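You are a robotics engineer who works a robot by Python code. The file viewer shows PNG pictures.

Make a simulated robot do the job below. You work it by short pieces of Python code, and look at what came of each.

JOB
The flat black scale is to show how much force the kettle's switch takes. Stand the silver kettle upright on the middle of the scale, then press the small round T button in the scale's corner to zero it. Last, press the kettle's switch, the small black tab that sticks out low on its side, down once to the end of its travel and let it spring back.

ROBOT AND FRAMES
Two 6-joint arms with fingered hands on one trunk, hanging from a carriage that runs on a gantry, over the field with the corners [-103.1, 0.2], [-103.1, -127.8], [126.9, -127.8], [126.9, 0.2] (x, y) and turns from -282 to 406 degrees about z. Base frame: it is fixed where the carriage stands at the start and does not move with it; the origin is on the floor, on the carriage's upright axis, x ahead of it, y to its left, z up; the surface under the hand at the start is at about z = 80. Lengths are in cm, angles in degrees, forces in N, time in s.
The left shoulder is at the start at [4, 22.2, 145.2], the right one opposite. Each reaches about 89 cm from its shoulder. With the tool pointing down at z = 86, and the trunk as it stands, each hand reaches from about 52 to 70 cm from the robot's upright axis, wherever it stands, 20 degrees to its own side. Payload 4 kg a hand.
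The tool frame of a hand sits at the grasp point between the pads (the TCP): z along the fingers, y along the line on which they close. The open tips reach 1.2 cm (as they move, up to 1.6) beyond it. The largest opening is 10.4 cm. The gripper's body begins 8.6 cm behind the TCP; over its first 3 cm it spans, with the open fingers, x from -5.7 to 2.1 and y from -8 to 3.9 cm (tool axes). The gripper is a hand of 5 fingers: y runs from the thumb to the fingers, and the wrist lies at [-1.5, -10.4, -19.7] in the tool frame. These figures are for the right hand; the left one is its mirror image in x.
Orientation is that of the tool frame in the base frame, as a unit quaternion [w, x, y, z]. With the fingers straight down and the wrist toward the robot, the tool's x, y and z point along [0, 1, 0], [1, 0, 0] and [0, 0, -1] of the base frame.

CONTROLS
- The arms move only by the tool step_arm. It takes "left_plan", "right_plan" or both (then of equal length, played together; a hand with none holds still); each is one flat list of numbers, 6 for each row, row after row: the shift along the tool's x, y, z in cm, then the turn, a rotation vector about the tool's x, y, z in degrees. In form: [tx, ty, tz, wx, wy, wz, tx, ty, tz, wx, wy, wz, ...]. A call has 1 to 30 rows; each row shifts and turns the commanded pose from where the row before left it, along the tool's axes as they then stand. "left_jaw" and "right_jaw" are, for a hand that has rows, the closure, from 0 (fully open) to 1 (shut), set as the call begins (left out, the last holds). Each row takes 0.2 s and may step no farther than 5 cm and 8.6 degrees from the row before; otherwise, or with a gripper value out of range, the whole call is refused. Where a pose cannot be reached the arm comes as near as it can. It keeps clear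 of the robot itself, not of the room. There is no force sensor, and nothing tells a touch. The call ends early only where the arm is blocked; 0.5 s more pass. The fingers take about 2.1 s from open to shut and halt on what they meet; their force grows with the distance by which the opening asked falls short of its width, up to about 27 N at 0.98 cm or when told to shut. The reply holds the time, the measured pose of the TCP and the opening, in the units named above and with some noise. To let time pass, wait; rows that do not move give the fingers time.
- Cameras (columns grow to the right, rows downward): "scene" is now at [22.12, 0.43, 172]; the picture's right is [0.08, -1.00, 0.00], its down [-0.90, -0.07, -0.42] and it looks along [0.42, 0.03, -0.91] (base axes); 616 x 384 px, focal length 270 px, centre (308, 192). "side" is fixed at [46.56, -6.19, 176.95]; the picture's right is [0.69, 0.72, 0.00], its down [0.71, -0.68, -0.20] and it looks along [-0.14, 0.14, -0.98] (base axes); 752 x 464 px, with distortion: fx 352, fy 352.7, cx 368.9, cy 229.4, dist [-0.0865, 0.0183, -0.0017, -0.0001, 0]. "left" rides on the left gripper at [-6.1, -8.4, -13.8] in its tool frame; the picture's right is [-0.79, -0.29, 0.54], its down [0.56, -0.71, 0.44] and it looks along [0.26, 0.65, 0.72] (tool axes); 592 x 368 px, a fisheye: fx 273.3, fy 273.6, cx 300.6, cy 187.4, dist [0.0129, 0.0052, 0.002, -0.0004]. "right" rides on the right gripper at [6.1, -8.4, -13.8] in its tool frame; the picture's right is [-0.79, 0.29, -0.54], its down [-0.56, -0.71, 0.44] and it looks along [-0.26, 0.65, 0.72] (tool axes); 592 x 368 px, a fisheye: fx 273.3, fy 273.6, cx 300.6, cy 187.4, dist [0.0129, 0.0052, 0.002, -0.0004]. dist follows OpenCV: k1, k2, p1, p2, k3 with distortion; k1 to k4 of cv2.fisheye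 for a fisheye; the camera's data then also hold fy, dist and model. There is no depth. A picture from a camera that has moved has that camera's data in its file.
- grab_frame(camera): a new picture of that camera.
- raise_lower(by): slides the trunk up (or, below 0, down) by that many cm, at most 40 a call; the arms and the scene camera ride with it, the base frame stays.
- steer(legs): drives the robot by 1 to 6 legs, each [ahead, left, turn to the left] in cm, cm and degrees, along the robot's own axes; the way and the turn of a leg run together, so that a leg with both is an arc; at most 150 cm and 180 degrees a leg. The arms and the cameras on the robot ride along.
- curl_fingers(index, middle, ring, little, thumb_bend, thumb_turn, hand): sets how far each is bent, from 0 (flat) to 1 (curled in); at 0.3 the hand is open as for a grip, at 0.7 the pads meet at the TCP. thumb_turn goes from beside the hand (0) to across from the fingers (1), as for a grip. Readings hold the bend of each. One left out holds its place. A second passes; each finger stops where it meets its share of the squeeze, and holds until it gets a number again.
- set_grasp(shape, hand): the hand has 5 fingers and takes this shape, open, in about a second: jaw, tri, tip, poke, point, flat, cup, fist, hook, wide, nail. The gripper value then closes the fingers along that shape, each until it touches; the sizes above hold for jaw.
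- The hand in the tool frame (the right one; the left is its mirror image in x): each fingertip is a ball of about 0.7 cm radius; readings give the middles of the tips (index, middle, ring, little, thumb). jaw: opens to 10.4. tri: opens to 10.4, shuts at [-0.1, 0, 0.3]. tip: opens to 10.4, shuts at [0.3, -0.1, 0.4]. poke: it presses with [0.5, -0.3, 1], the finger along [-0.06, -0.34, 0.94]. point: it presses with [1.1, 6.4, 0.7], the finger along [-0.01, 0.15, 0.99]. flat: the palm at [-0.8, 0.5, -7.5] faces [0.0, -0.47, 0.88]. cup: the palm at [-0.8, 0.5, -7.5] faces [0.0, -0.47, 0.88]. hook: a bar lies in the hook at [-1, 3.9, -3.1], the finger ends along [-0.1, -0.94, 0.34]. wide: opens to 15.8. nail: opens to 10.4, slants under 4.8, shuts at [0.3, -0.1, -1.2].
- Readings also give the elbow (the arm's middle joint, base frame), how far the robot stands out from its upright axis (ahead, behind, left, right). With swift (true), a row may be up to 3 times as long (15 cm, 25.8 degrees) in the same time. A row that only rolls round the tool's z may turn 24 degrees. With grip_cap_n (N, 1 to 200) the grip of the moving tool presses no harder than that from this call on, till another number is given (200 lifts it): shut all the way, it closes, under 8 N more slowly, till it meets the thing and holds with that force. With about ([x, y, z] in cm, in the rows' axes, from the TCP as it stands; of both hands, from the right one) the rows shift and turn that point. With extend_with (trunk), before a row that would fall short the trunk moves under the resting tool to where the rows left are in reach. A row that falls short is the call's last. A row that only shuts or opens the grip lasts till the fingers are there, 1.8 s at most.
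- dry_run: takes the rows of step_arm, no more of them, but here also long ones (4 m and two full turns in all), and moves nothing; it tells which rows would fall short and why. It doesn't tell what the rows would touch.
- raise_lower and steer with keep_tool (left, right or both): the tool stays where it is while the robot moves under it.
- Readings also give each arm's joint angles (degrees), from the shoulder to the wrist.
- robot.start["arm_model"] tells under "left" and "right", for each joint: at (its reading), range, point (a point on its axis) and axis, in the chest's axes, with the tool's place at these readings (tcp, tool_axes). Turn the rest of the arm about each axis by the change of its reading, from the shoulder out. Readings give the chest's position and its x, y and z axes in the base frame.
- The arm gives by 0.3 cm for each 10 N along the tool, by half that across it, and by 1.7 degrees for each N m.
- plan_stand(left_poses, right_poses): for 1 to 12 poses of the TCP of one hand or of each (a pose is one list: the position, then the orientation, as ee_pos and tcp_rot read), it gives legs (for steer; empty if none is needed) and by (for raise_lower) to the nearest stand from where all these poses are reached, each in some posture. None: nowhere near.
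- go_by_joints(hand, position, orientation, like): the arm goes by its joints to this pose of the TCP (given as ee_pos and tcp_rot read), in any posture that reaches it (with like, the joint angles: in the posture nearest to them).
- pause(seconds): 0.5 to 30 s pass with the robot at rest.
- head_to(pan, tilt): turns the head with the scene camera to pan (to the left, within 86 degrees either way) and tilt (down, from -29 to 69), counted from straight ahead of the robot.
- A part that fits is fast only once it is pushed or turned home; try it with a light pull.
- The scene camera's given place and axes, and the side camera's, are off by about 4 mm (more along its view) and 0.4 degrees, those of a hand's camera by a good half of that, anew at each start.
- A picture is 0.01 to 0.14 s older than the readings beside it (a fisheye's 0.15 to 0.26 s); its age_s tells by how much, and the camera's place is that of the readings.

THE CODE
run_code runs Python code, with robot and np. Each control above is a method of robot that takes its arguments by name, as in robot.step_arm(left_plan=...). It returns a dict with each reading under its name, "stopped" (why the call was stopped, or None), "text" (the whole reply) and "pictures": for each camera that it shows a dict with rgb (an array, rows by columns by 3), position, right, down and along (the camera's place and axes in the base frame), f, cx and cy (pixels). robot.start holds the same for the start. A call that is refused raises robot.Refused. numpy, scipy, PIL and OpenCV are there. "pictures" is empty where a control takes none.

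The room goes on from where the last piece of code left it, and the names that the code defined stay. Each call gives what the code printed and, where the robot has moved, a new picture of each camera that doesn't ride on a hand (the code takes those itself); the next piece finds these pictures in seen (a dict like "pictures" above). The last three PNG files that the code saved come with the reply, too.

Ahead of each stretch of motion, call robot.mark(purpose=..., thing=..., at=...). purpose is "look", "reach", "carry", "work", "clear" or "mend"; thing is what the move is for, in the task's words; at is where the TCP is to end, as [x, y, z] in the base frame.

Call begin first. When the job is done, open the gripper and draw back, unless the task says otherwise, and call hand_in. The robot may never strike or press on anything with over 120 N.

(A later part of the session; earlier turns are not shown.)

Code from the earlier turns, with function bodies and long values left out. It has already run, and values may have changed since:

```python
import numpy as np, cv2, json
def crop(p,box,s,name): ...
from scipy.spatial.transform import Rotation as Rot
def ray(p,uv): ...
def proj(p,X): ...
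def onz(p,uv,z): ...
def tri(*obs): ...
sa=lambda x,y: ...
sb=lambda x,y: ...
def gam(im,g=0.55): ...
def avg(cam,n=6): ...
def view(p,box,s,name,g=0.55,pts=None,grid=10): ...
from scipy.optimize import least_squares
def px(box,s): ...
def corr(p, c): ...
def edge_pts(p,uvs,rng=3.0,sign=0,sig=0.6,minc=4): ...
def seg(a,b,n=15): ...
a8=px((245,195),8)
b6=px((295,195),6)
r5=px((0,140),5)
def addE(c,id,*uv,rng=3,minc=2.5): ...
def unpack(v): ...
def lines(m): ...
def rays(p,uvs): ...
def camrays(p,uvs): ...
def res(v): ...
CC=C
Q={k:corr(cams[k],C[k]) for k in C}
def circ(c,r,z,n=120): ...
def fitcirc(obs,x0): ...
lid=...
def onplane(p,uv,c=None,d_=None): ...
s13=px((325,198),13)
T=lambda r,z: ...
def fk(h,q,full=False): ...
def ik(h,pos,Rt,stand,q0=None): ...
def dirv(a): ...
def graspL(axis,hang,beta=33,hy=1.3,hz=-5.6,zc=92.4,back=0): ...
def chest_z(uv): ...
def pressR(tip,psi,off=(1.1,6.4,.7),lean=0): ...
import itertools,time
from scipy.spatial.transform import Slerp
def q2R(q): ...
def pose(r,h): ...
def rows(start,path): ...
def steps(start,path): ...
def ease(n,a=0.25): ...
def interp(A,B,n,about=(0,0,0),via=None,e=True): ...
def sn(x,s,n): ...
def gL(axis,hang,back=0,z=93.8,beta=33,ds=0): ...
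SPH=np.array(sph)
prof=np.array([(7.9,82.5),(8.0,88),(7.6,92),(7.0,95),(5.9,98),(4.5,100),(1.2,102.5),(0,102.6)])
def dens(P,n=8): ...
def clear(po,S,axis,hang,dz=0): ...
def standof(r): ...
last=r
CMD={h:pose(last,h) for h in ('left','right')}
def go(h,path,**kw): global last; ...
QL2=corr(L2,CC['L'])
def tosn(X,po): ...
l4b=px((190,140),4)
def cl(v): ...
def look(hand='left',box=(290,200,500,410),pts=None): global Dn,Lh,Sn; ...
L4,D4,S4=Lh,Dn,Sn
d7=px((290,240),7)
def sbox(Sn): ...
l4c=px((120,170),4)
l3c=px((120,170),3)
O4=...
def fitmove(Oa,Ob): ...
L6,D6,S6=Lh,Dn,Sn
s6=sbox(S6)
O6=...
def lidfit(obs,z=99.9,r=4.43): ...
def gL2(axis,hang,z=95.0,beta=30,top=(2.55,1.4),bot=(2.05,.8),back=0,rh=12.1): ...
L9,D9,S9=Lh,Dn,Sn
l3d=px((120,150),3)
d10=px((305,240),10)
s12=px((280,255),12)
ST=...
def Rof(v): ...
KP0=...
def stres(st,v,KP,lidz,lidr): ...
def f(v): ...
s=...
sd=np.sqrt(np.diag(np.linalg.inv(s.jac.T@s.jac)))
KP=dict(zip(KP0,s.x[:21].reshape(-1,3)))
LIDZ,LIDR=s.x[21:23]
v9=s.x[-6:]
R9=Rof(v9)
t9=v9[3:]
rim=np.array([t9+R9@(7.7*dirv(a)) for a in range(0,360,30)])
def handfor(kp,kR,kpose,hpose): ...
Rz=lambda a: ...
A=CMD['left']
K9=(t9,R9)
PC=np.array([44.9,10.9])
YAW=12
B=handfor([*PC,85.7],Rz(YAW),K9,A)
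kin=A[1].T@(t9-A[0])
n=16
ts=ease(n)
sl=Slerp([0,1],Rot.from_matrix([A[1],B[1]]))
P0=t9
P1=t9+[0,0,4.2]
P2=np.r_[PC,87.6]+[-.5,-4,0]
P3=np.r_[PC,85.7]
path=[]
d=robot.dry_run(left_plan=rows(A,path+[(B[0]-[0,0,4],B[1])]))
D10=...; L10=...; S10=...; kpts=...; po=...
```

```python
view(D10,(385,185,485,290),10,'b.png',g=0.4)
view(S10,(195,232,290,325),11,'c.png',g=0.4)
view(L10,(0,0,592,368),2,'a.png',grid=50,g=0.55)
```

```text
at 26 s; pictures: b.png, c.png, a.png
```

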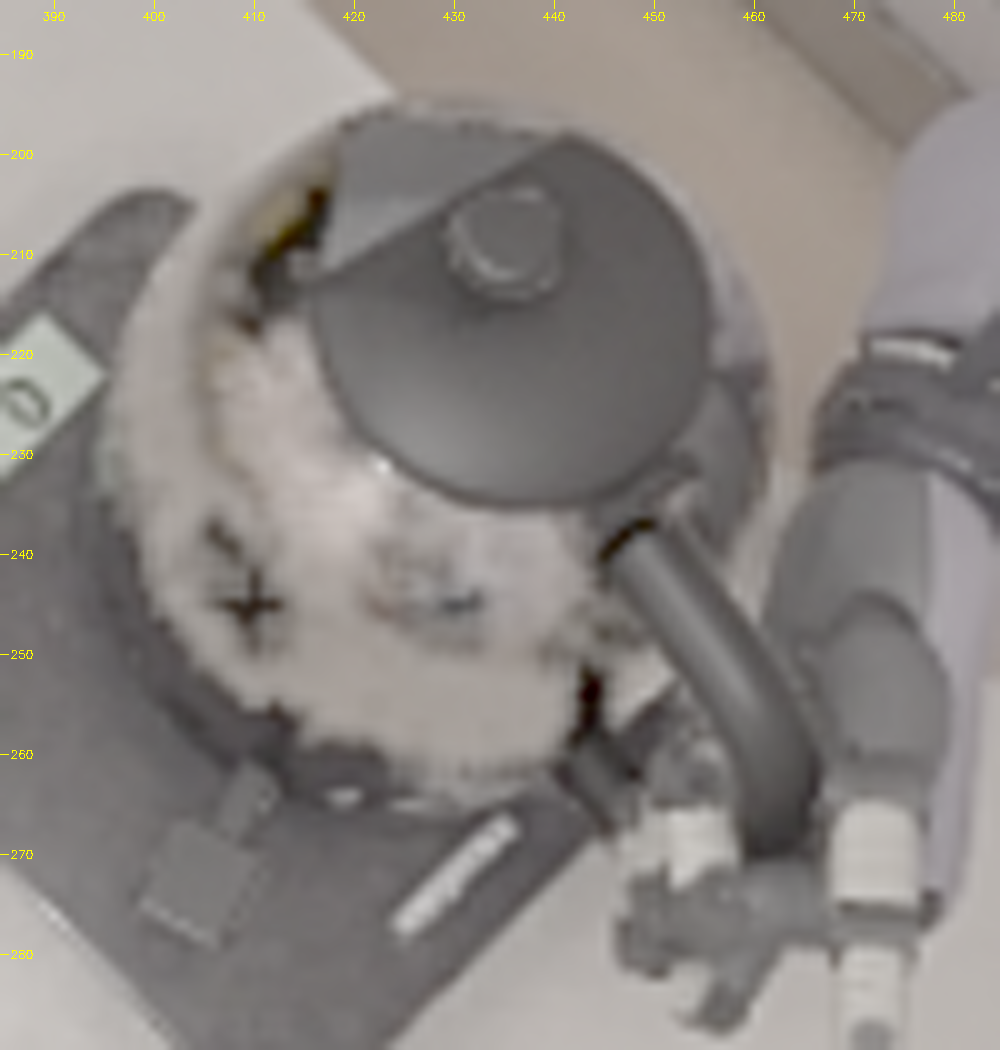

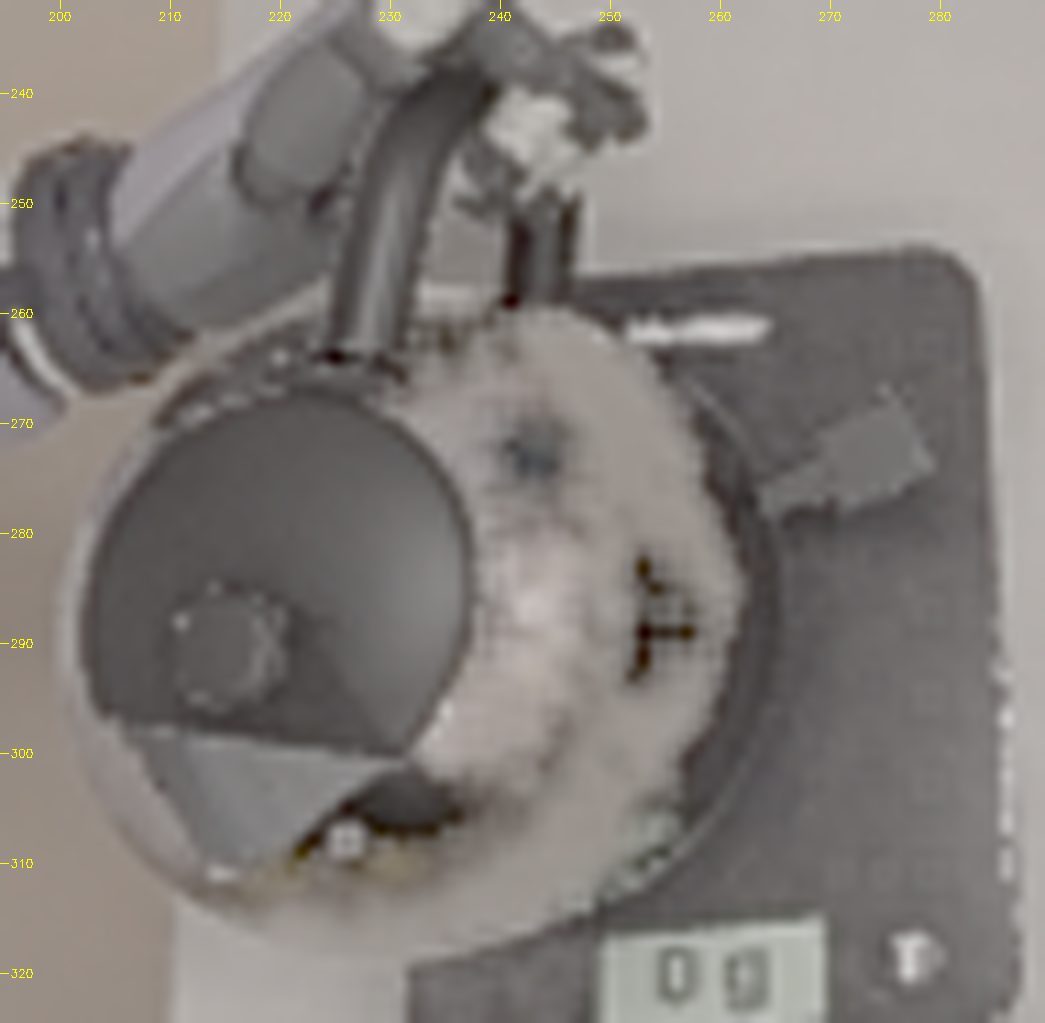

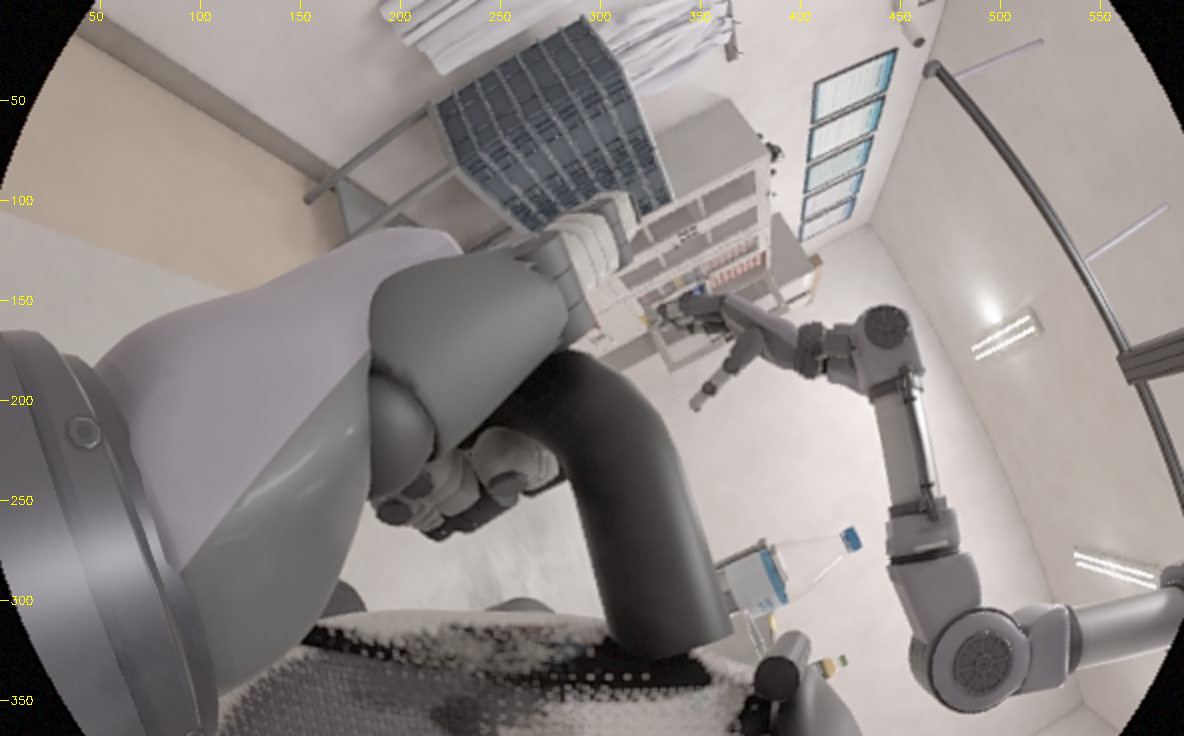

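```python
d10b=px((385,185),10); s11=px((195,232),11)
def fitk(st):
    s=least_squares(lambda v:np.array(stres(st,v,KP,LIDZ,LIDR)),st['x0'],loss='soft_l1'); sd=np.sqrt(np.diag(np.linalg.inv(s.jac.T@s.jac)))
    print('pose',s.x,'sd',sd,'rms',np.sqrt(np.mean(s.fun**2))); return s.x[3:],Rof(s.x)
st10=dict(pts={'knob':[(D10,d10b(505,240)),(S10,s11(225,648))],'t1':[(D10,d10b(215,950)),(S10,s11(890,388))],'t2':[(D10,d10b(138,903)),(S10,s11(937,465))],
  't3':[(D10,d10b(188,815))],'t4':[(D10,d10b(265,862))],'hN':[(L10,l3d(805,566))],'hF':[(L10,l3d(832,520))]},
  lid=[(D10,d10b(*p)) for p in [(590,142),(670,205),(712,300),(690,400),(560,510),(470,503),(370,440),(315,330)]]+[(S10,s11(*p)) for p in [(80,620),(115,500),(200,415),(300,392),(420,450),(472,560),(450,690)]],
  bar=[(D10,d10b(660,560)),(D10,d10b(730,670)),(S10,s11(372,320)),(S10,s11(388,220))],x0=[-5,-3,-12,45,15,85],up=False)
t10,R10=fitk(st10)
po=pose(last,'left')
for zz,rr in ((88.5,12.3),(92,12.2),(95,12.0)): print(tosn(t10+R10@[rr,0,zz-82.5],po))
print('axis dir in hand',tosn(po[0]-R10[:,0],po)-tosn(po[0],po),'up',R10[:,2])
print(np.array([t10+R10@(7.7*dirv(a)) for a in range(0,360,30)])[:,2])
W=SPH[:,:3]@po[1].T+po[0]; Wk=(W-t10)@R10; print((np.hypot(*Wk[:,:2].T)-np.interp(Wk[:,2]+82.5,prof[:,1],prof[:,0])-SPH[:,3])[32:].round(1))
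view(D10,(385,185,485,290),10,'b.png',g=0.4,pts=kpts(t10,R10))
view(S10,(195,232,290,325),11,'c.png',g=0.4,pts=kpts(t10,R10)+[((0,255,255),circ((0,0),7.7,0,60)@R10.T+t10)])
```

```text
pose [ -4.03  -3.   -11.35  45.1   15.85  84.78] sd [0.34 0.61 0.73 0.18 0.11 0.07] rms 0.9661213759234946
[6.28 0.94 0.2 ]
[2.84 0.64 0.77]
[-0.1   0.31  1.33]
axis dir in hand [ 0.14 -0.75  0.64] up [-0.05  0.07  1.  ]
[85.28 84.99 84.64 84.33 84.14 84.12 84.28 84.57 84.92 85.23 85.42 85.44]
[ 2.9  3.5  4.3  5.5  6.7  1.8  2.4  3.3  4.5  5.8  1.1  1.7  2.6  3.8
  5.1  2.6  3.9  5.4  7.3  9.3 11.4  3.7  0.8  6.2]
at 26 s; pictures: b.png, c.png
```

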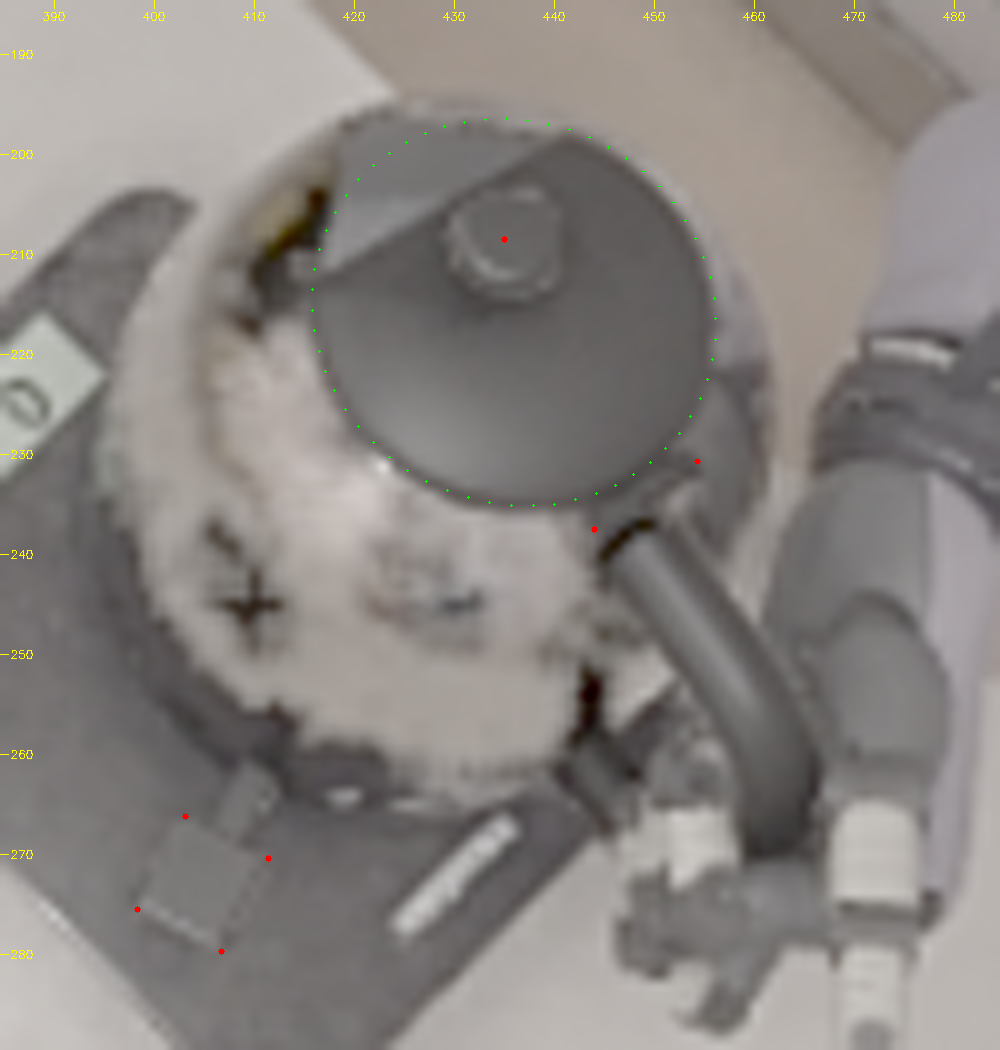

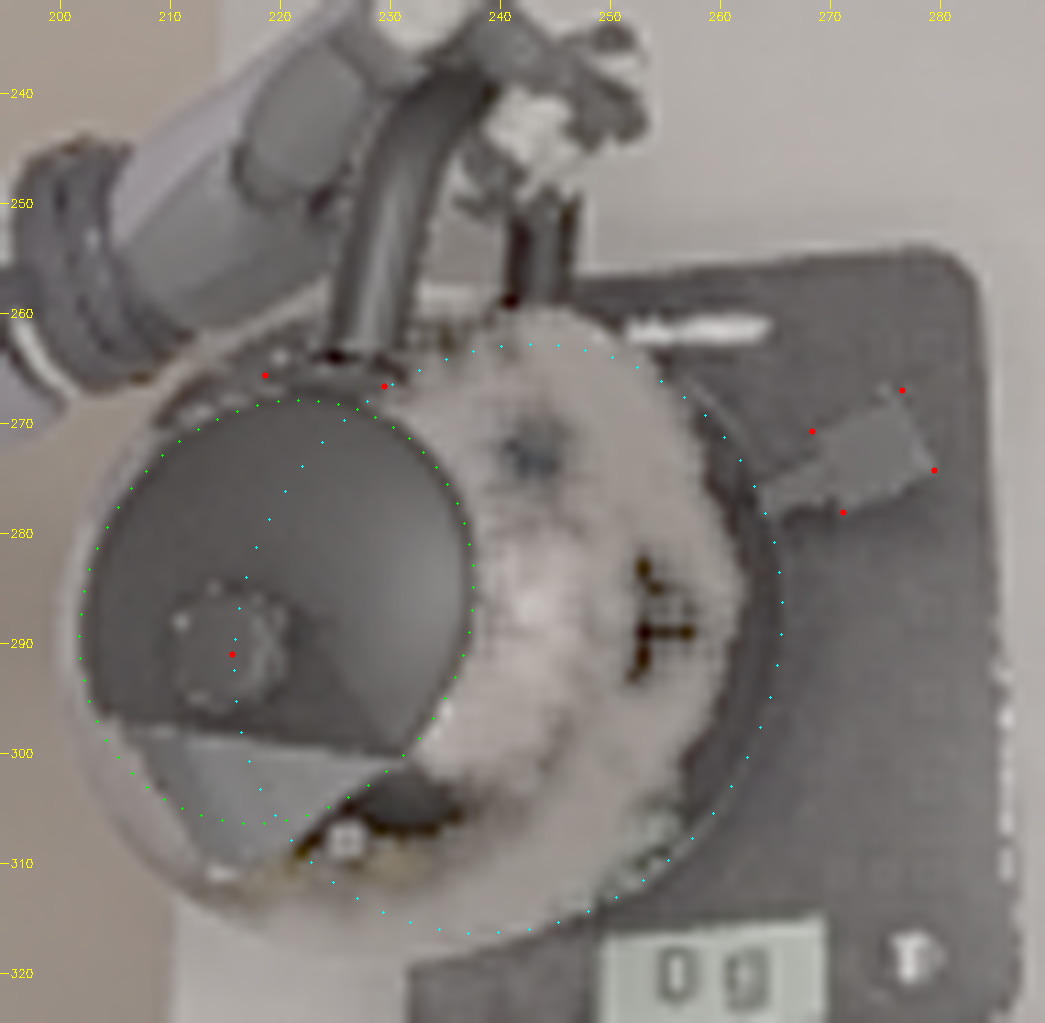

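```python
A=CMD['left']; K10=(t10,R10)
B=handfor([*PC,83.3],Rof([-.6,-.3,-10]),K10,A)
kin=A[1].T@(t10-A[0])
path=interp(A,B,9,about=kin,via=np.r_[PC[0],PC[1]+.8,84.8])
d=robot.dry_run(left_plan=rows(A,path)); print(d['text'])
if 'short' not in d['text']:
    r=go('left',path)
    po=pose(r,'left'); print([tosn(po[0]+po[1]@np.array(t),po) for t in r['left_fingertips']],r['left_bend'])
    Lh=corr(avg('left',4),CC['L']); Dn=corr(avg('side',4),CC['D']); Sn=corr(avg('scene',4),CC['S'])
    L11,D11,S11=Lh,Dn,Sn; r11_=last
    pts=kpts(np.r_[PC,83.3],Rof([-.6,-.3,-10]))
    view(Lh,(120,150,500,368),3,'a.png',grid=20,g=0.5,pts=pts)
    view(Dn,(355,195,475,305),9,'b.png',g=0.45,pts=pts)
    view(Sn,(215,235,305,335),11,'c.png',g=0.45,pts=pts)
```

```text
every row is in reach
left fingertips at the last pose, as now bent (base frame): [[55.0, 9.2, 96.7], [55.5, 9.9, 95.0], [55.3, 9.1, 93.4], [56.2, 7.1, 91.3], [60.9, 5.4, 100.3]]
stopped None t 28.5 pos [54.31  3.29 96.42] err [ 0.31  0.08 -0.01] rot err(base) [ 0.06 -0.15  0.13] q [-1.8, 13.1, 0.0, 75.2, 110.2, -70.4, -8.6] chest z 145.12
[array([-0.62, -1.06,  2.58]), array([ 0.94, -1.11,  1.46]), array([ 2.62, -0.65,  1.86]), array([4.67, 1.62, 2.1 ]), array([-4.91,  5.38,  0.84])] [0.99, 1.0, 0.99, 0.8, 0.77, 0.13]
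at 28 s; pictures: scene, side, a.png, b.png, c.png
```

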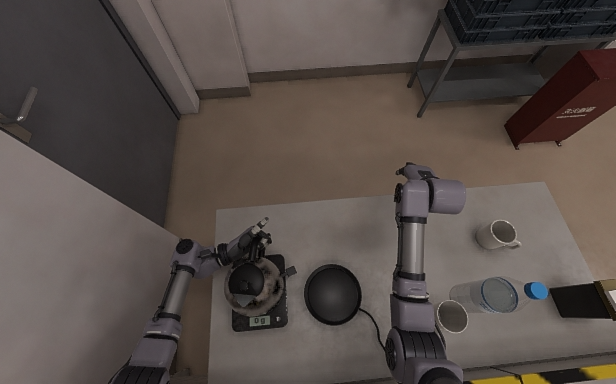

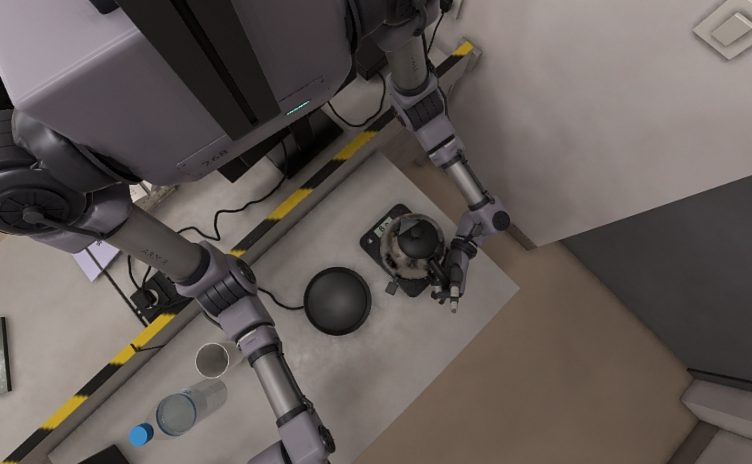

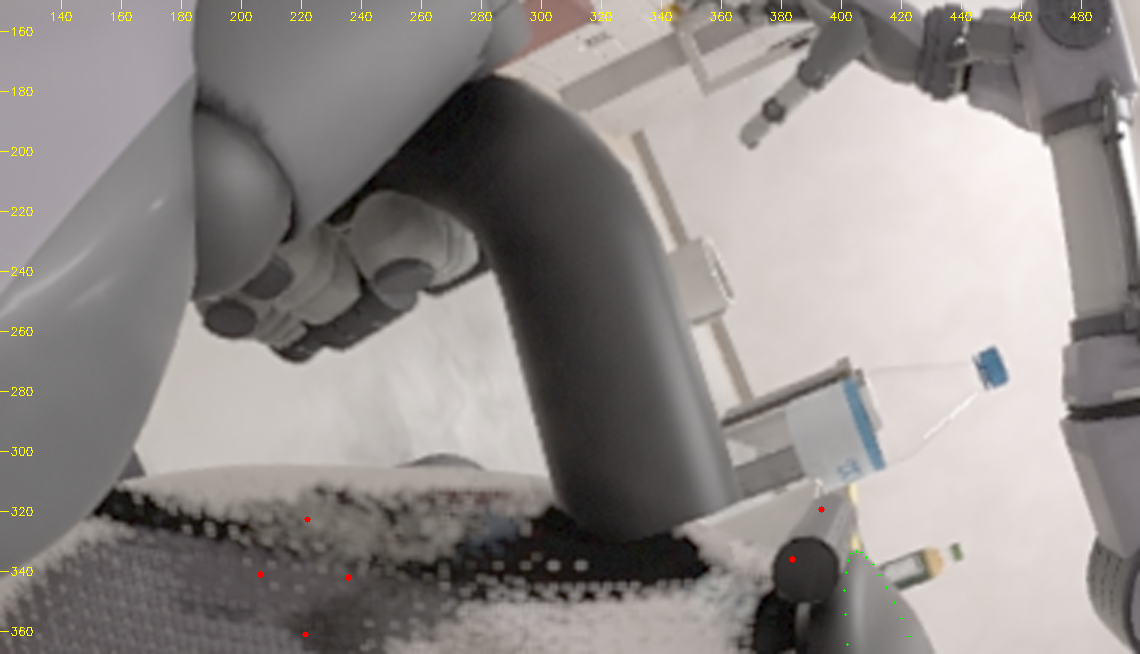

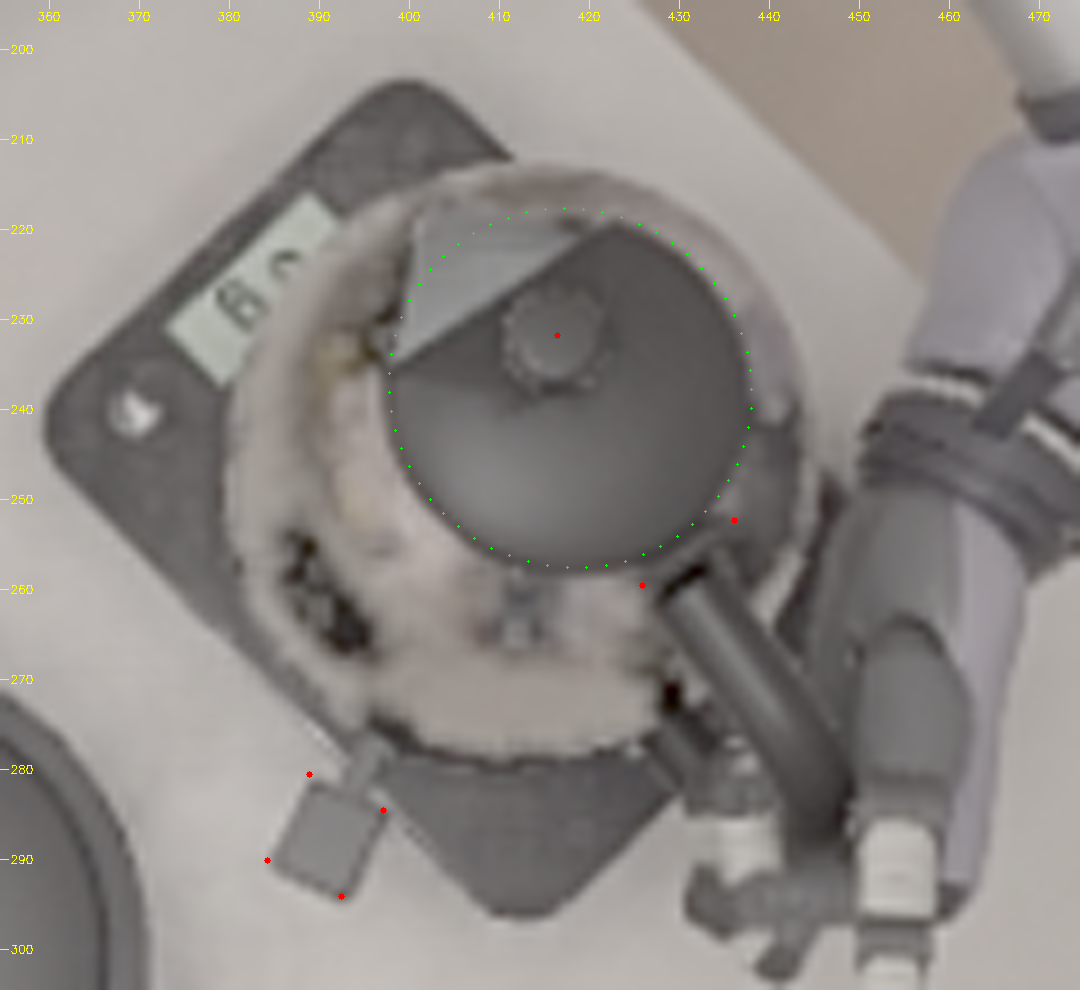

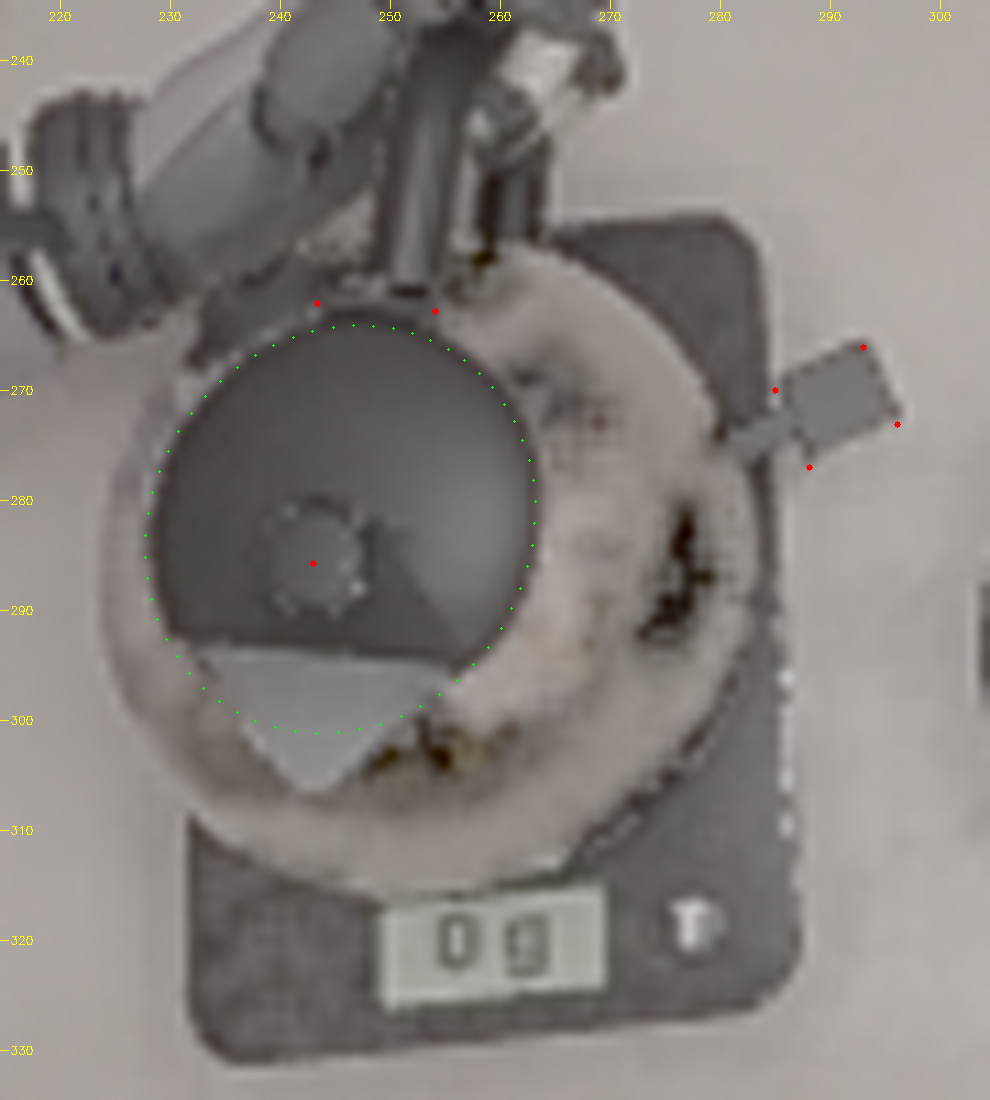

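```python
def disp(name='c.png',n=4,s=14):
    global Sn
    Sn=corr(avg('scene',n),CC['S']); c=proj(Sn,[35.7,9.5,82])[0].astype(int); view(Sn,(c[0]-28,c[1]-16,c[0]+28,min(384,c[1]+16)),s,name,g=0.8,grid=0)
A=CMD['left']
Rl=Rot.from_rotvec(np.radians([.5,.3,0])).as_matrix()@A[1]
B=(A[0]+A[1]@kin-Rl@kin+np.array([-.15,0,-1.1]),Rl)
r=go('left',interp(A,B,5,about=kin))
po=pose(r,'left'); print([tosn(po[0]+po[1]@np.array(t),po) for t in r['left_fingertips']],r['left_bend'])
disp()
Lh=corr(avg('left',2),CC['L']);view(Lh,(120,150,500,368),3,'a.png',grid=20,g=0.5)
```

```text
stopped None t 29.7 pos [54.24  3.08 95.47] err [ 0.32 -0.01  0.26] rot err(base) [ 0.83  0.1  -0.09] q [-1.3, 12.6, 0.0, 73.9, 108.5, -70.2, -8.7] chest z 145.13
[array([-0.62, -1.06,  2.58]), array([ 0.94, -1.11,  1.46]), array([ 2.54, -0.66,  1.81]), array([4.67, 1.62, 2.1 ]), array([-4.91,  5.38,  0.84])] [0.99, 1.0, 0.99, 0.81, 0.77, 0.12]
at 30 s; pictures: scene, side, c.png, a.png
```

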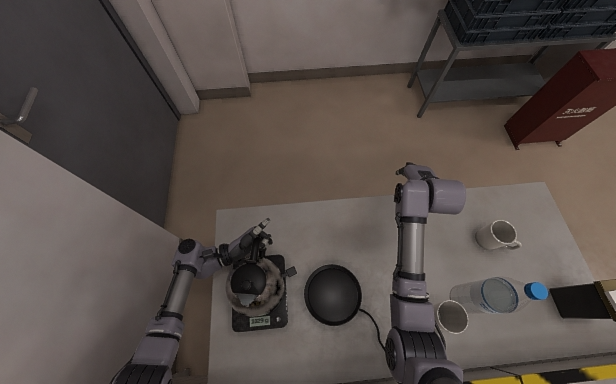

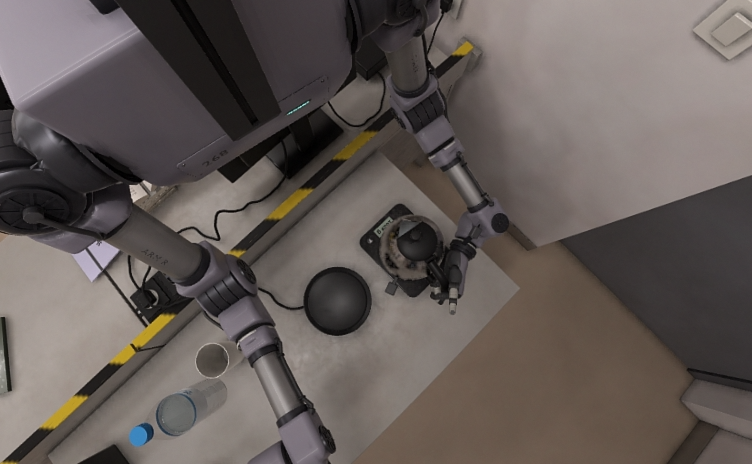

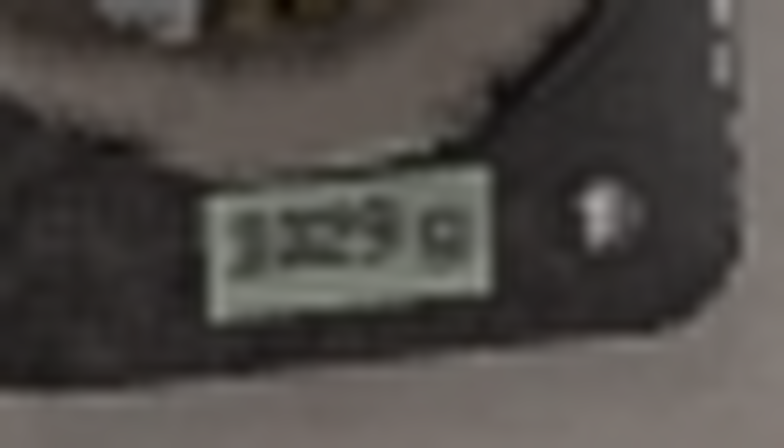

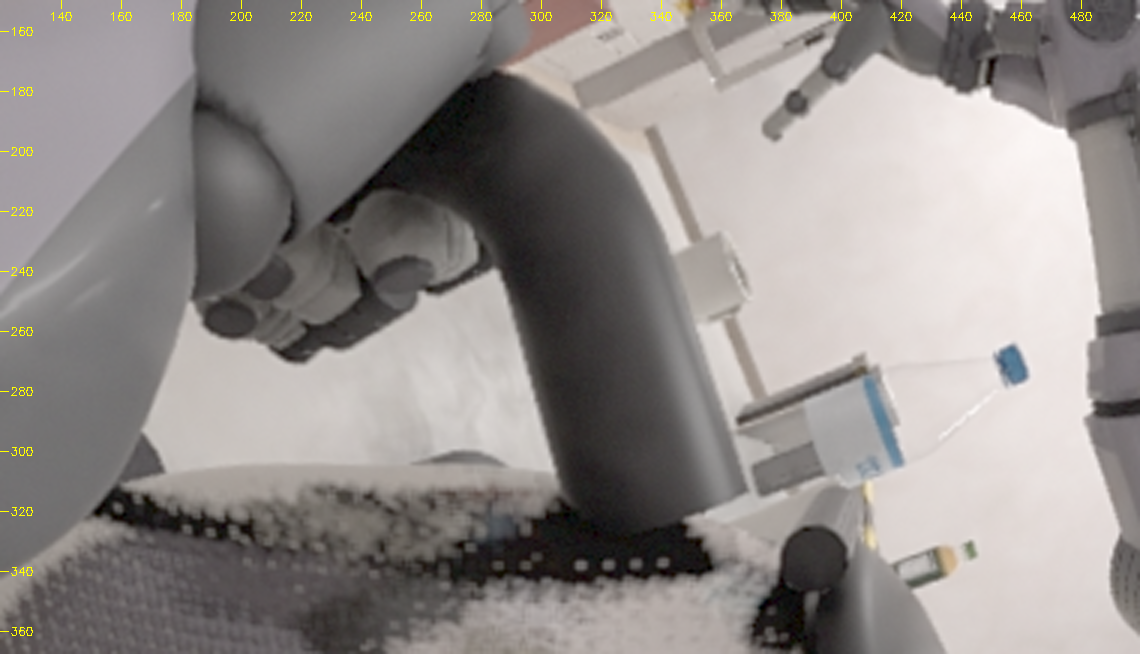

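```python
robot.mark(purpose='clear',thing='silver kettle',at=[62,22,108])
A=CMD['left']
r=go('left',[A,A,A],left_jaw=0.0)
po=pose(r,'left'); print([tosn(po[0]+po[1]@np.array(t),po) for t in r['left_fingertips']],r['left_bend'])
disp('a.png')
Dn=corr(avg('side',4),CC['D']); Lh=corr(avg('left',3),CC['L'])
L12,D12,S12=Lh,Dn,Sn; r12_=last
pts=kpts(np.r_[45.0,10.85,82.4],Rof([0,0,-10]))
view(Dn,(355,195,475,315),9,'b.png',g=0.45,pts=pts)
view(Sn,(215,225,305,335),10,'c.png',g=0.45,pts=pts)
```

```text
stopped None t 31.4 pos [54.31  3.23 95.17] err [ 0.39  0.14 -0.04] rot err(base) [ 0.   -0.15 -0.2 ] q [-0.4, 12.6, 0.0, 71.4, 109.6, -71.4, -10.6] chest z 145.12
[array([-0.91,  5.09,  3.83]), array([0.95, 5.91, 4.2 ]), array([2.91, 5.14, 4.11]), array([4.9 , 3.84, 3.22]), array([-4.87,  5.38,  0.99])] [0.59, 0.53, 0.58, 0.62, 0.78, 0.14]
at 31 s; pictures: scene, side, a.png, b.png, c.png
```

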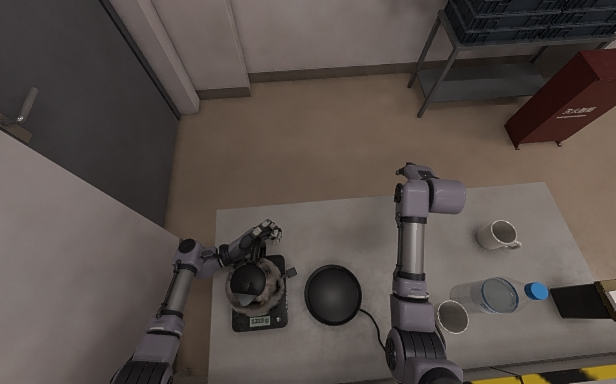

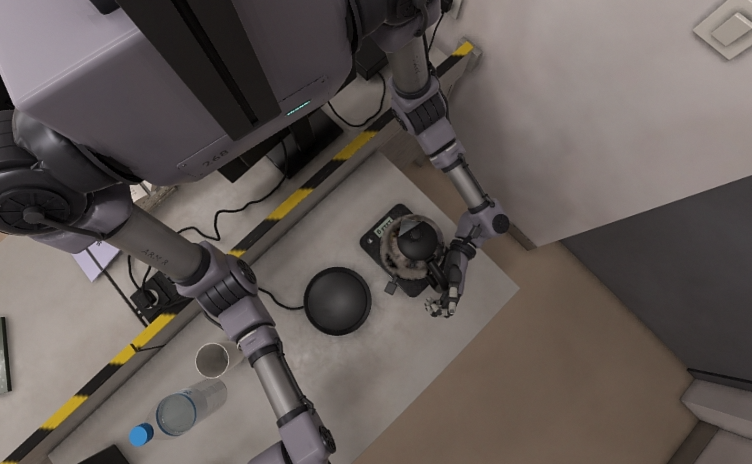

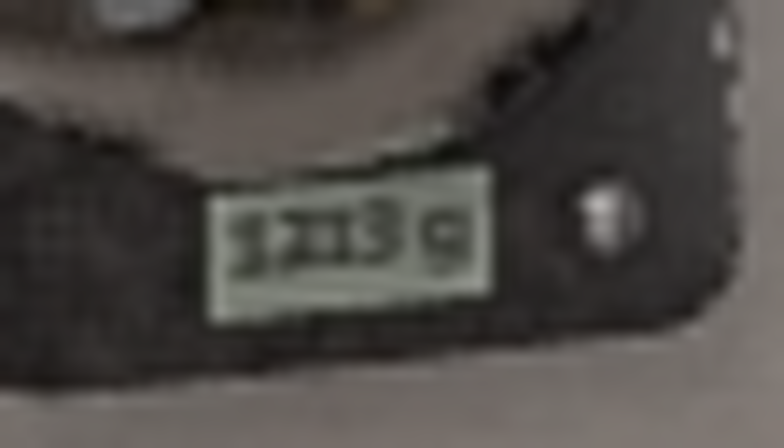

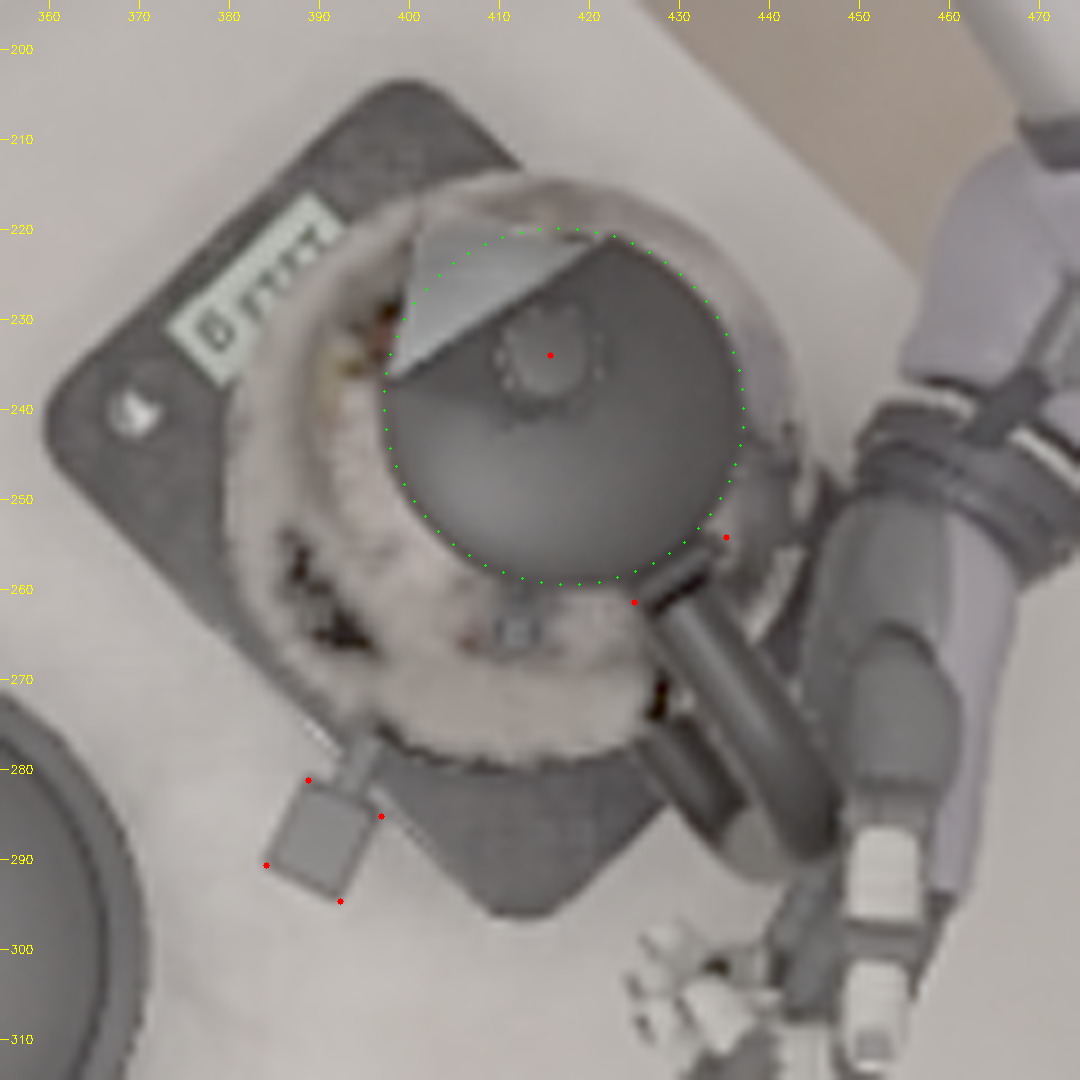

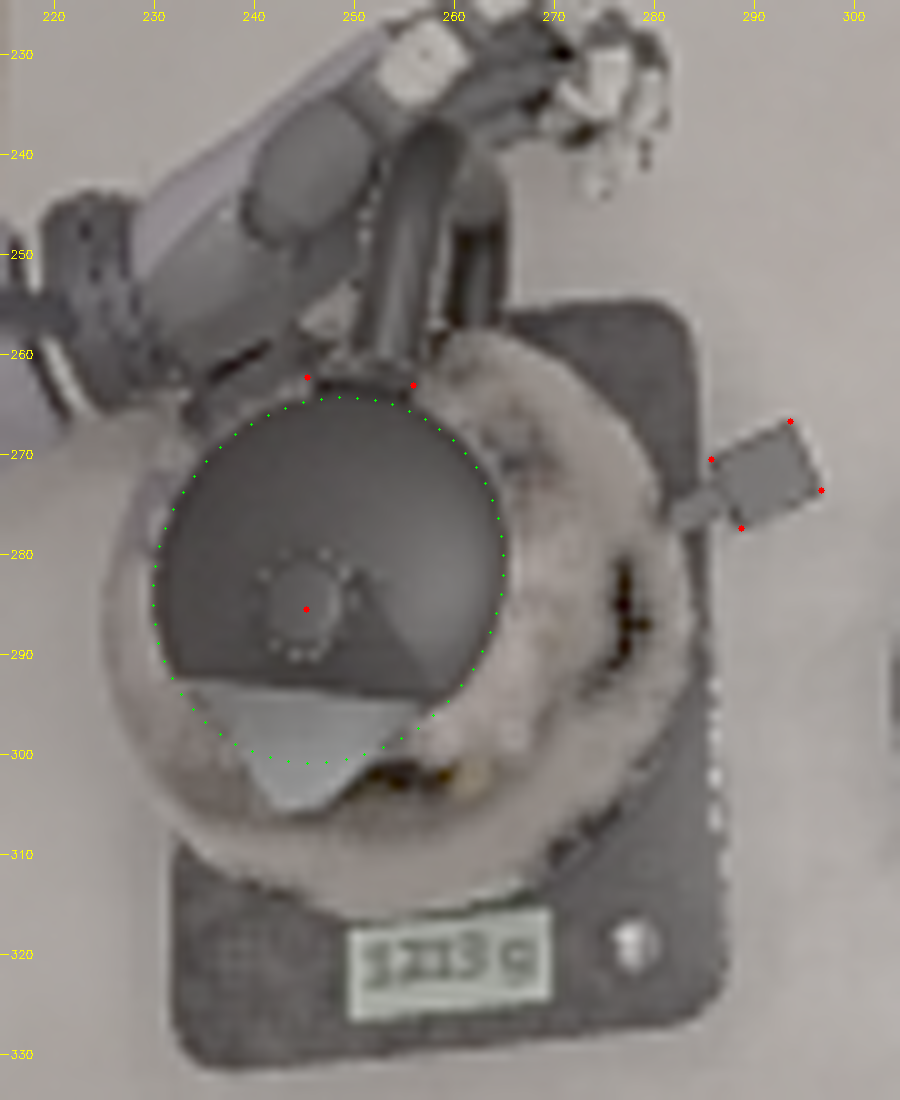

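```python
KC3=np.array([45.0,10.85]); HA3=-10
TB=np.array([35.67,5.23,82.2]); tabc=np.r_[KC3,82.4]+Rz(HA3)@np.mean([KP[k] for k in ('t1','t2','t3','t4')],0); print(tabc)
pp=pressR(TB,70,lean=12); print(pp[0]+pp[1]@[-1.5,-10.4,-19.7])
qR0=[0,0,0,90,30,-60,-40]
for x,hh,z in itertools.product((0,5),(20,28,35),(150,156)):
    st=(x,0,hh,z); s=''
    for po in [pressR(TB,70,lean=12),pressR(TB+[0,0,5],70,lean=12),pressR(tabc-[0,0,1.5],70,lean=12),pressR(tabc+[0,-3,8],70,lean=12)]:
        q,e,pts=ik('right',*po,st,qR0); s+=f' | e{e:.1f} j1 {q[0]:.0f} j2 {q[1]:.0f} j4 {q[3]:.0f} j6 {q[5]:.0f}'
        if len(s)<45: s+=f' elb {pts[3].round(0)}'
    print(st,s)
```

```text
[48.81  0.24 83.85]
[ 33.94  -7.12 105.65]
(0, 0, 20, 150)  | e0.0 j1 -12 j2 -15 j4 90 j6 -64 elb [  5. -12. 117.] | e0.0 j1 -14 j2 -18 j4 101 j6 -72 | e0.0 j1 6 j2 -1 j4 75 j6 -65 | e0.0 j1 1 j2 4 j4 97 j6 -82
(0, 0, 20, 156)  | e0.0 j1 -8 j2 -12 j4 75 j6 -52 elb [  8. -13. 122.] | e0.0 j1 -11 j2 -15 j4 88 j6 -62 | e0.0 j1 11 j2 -1 j4 56 j6 -53 | e0.0 j1 2 j2 3 j4 85 j6 -72
(0, 0, 28, 150)  | e0.0 j1 -16 j2 -10 j4 95 j6 -61 elb [  5. -16. 117.] | e0.0 j1 -18 j2 -12 j4 106 j6 -70 | e0.0 j1 -1 j2 6 j4 82 j6 -63 | e0.0 j1 -7 j2 14 j4 104 j6 -77
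(0, 0, 28, 156)  | e0.0 j1 -12 j2 -8 j4 80 j6 -50 elb [  8. -16. 122.] | e0.0 j1 -16 j2 -10 j4 93 j6 -60 | e0.0 j1 4 j2 5 j4 65 j6 -52 | e0.0 j1 -5 j2 11 j4 92 j6 -68
(0, 0, 35, 150)  | e0.0 j1 -21 j2 -5 j4 99 j6 -58 elb [  7. -19. 117.] | e0.0 j1 -23 j2 -6 j4 110 j6 -67 | e0.0 j1 -8 j2 13 j4 87 j6 -59 | e0.0 j1 -16 j2 24 j4 109 j6 -69
(0, 0, 35, 156)  | e0.0 j1 -17 j2 -4 j4 84 j6 -48 elb [  9. -18. 122.] | e0.0 j1 -20 j2 -5 j4 96 j6 -57 | e0.0 j1 -3 j2 11 j4 71 j6 -50 | e0.0 j1 -13 j2 19 j4 96 j6 -62
(5, 0, 20, 150)  | e0.0 j1 -19 j2 -19 j4 95 j6 -62 elb [  5. -12. 118.] | e0.1 j1 -21 j2 -23 j4 106 j6 -70 | e0.0 j1 -2 j2 -3 j4 84 j6 -66 | e0.0 j1 -7 j2 1 j4 106 j6 -83
(5, 0, 20, 156)  | e0.0 j1 -15 j2 -16 j4 80 j6 -51 elb [  8. -13. 123.] | e0.0 j1 -19 j2 -19 j4 93 j6 -60 | e0.0 j1 2 j2 -3 j4 67 j6 -55 | e0.0 j1 -6 j2 1 j4 94 j6 -73
(5, 0, 28, 150)  | e0.0 j1 -23 j2 -15 j4 99 j6 -59 elb [  6. -15. 118.] | e0.0 j1 -25 j2 -18 j4 110 j6 -68 | e0.0 j1 -9 j2 3 j4 90 j6 -63 | e0.0 j1 -15 j2 11 j4 111 j6 -77
(5, 0, 28, 156)  | e0.0 j1 -19 j2 -12 j4 84 j6 -48 elb [  9. -15. 123.] | e0.0 j1 -22 j2 -14 j4 97 j6 -57 | e0.0 j1 -4 j2 3 j4 74 j6 -53 | e0.0 j1 -13 j2 9 j4 99 j6 -68
(5, 0, 35, 150)  | e0.0 j1 -27 j2 -11 j4 102 j6 -56 elb [  7. -18. 119.] | e0.0 j1 -29 j2 -13 j4 113 j6 -64 | e0.0 j1 -15 j2 9 j4 94 j6 -59 | e0.0 j1 -23 j2 20 j4 115 j6 -69
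(5, 0, 35, 156)  | e0.0 j1 -23 j2 -9 j4 87 j6 -46 elb [ 10. -18. 123.] | e0.0 j1 -26 j2 -10 j4 100 j6 -54 | e0.0 j1 -10 j2 8 j4 79 j6 -50 | e0.0 j1 -20 j2 16 j4 103 j6 -62
at 31 s; pictures: none, as the robot has not moved
```

```python
A=CMD['left']; st=standof(last); Rb=Rz(st[2])
park=(np.r_[st[0],st[1],0]+Rb@[58,25,104],Rb@np.array([[0,1,0],[1,0,0],[0,0,-1.]]))
ab=np.array([1.5,-6,-13.]); a=A[0]+A[1]@ab; b=park[0]+park[1]@ab
n=19; sl=Slerp([0,1],Rot.from_matrix([A[1],park[1]])); path=[]
P1=a+9*dirv(32)+[0,0,1]; P2=a+9*dirv(25)+[0,0,11]
for t in ease(n,.15):
    t=min(t,1); c=(1-t)**3*a+3*t*(1-t)**2*P1+3*t*t*(1-t)*P2+t**3*b; u=np.clip((t-.12)/.88,0,1); Rm=sl(u).as_matrix(); path.append((c-Rm@ab,Rm))
q=np.array(last['left_joint angles'])
for po in path:
    q,e,pts=ik('left',*po,st,q); print(po[0],q.round(0),round(e,2),[float(c) for c in clear(po,SPH,KC3,HA3)])
print(steps(A,path))
d=robot.dry_run(left_plan=rows(A,path)); print(d['text'])
```

```text
[54.26  3.3  95.26] [ -1.  13.   0.  73. 110. -71. -10.] 0.0 [0.8, -0.5, 88.1]
[55.03  3.78 95.43] [  0.  13.   0.  71. 110. -71. -10.] 0.0 [1.7, 0.4, 88.3]
[56.17  4.44 95.84] [  2.  14.   0.  70. 111. -72.  -9.] 0.0 [3.0, 1.3, 88.7]
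[57.26  4.91 95.24] [  2.  15.   0.  72. 106. -70.  -8.] 0.0 [4.3, 1.5, 88.8]
[58.3   5.39 94.51] [  2.  15.   0.  76.  99. -67.  -7.] 0.0 [5.5, 2.2, 88.8]
[59.33  5.91 93.96] [  2.  15.   0.  79.  92. -65.  -4.] 0.0 [6.6, 3.3, 88.8]
[60.36  6.49 93.6 ] [  2.  14.   0.  83.  85. -64.  -2.] 0.0 [7.6, 4.6, 88.9]
[61.4   7.12 93.44] [  2.  14.   0.  86.  76. -63.   1.] 0.0 [8.6, 5.8, 89.3]
[62.47  7.79 93.49] [  2.  13.   0.  89.  68. -63.   4.] 0.0 [9.7, 6.7, 89.9]
[63.58  8.51 93.76] [  2.  12.   0.  92.  59. -64.   6.] 0.0 [10.7, 7.7, 90.8]
[64.77  9.27 94.25] [  3.  10.   0.  94.  51. -66.   7.] 0.0 [11.8, 8.7, 91.9]
[66.03 10.05 94.99] [  4.   9.   0.  96.  42. -68.   8.] 0.0 [12.8, 9.9, 93.2]
[67.38 10.86 95.96] [  6.   7.   0.  98.  34. -70.   8.] 0.0 [14.0, 11.2, 94.6]
[68.84 11.66 97.18] [  8.   5.   0.  98.  26. -72.   8.] 0.0 [15.3, 12.8, 96.2]
[70.42 12.47 98.64] [ 10.   3.   0.  99.  18. -74.   6.] 0.0 [16.8, 14.6, 98.1]
[ 72.14  13.25 100.34] [ 13.   0.   0.  98.  10. -76.   4.] 0.0 [18.5, 16.3, 100.0]
[ 73.9   13.97 102.18] [ 16.  -2.   0.  97.   3. -77.   2.] 0.0 [20.2, 17.9, 102.0]
[ 75.08  14.4  103.45] [ 18.  -3.   0.  96.  -2. -77.   0.] 0.0 [21.4, 19.0, 103.4]
[ 75.59  14.57 104.  ] [ 19.  -3.   0.  95.  -3. -77.  -0.] 0.0 [22.0, 19.5, 104.0]
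(array([0.4 , 0.93, 1.38, 1.33, 1.36, 1.28, 1.23, 1.22, 1.27, 1.36, 1.49,
       1.66, 1.85, 2.07, 2.3 , 2.54, 2.65, 1.79, 0.76]), array([0.  , 0.  , 0.  , 5.24, 6.55, 6.55, 6.55, 6.55, 6.55, 6.55, 6.55,
       6.55, 6.55, 6.55, 6.55, 6.55, 6.2 , 3.91, 1.61]))
every row is in reach
left fingertips at the last pose, as now bent (base frame): [[78.9, 13.2, 105.7], [79.6, 15.0, 105.0], [79.3, 16.9, 105.5], [79.0, 19.0, 106.8], [79.6, 9.0, 108.1]]
at 31 s; pictures: scene, side
```

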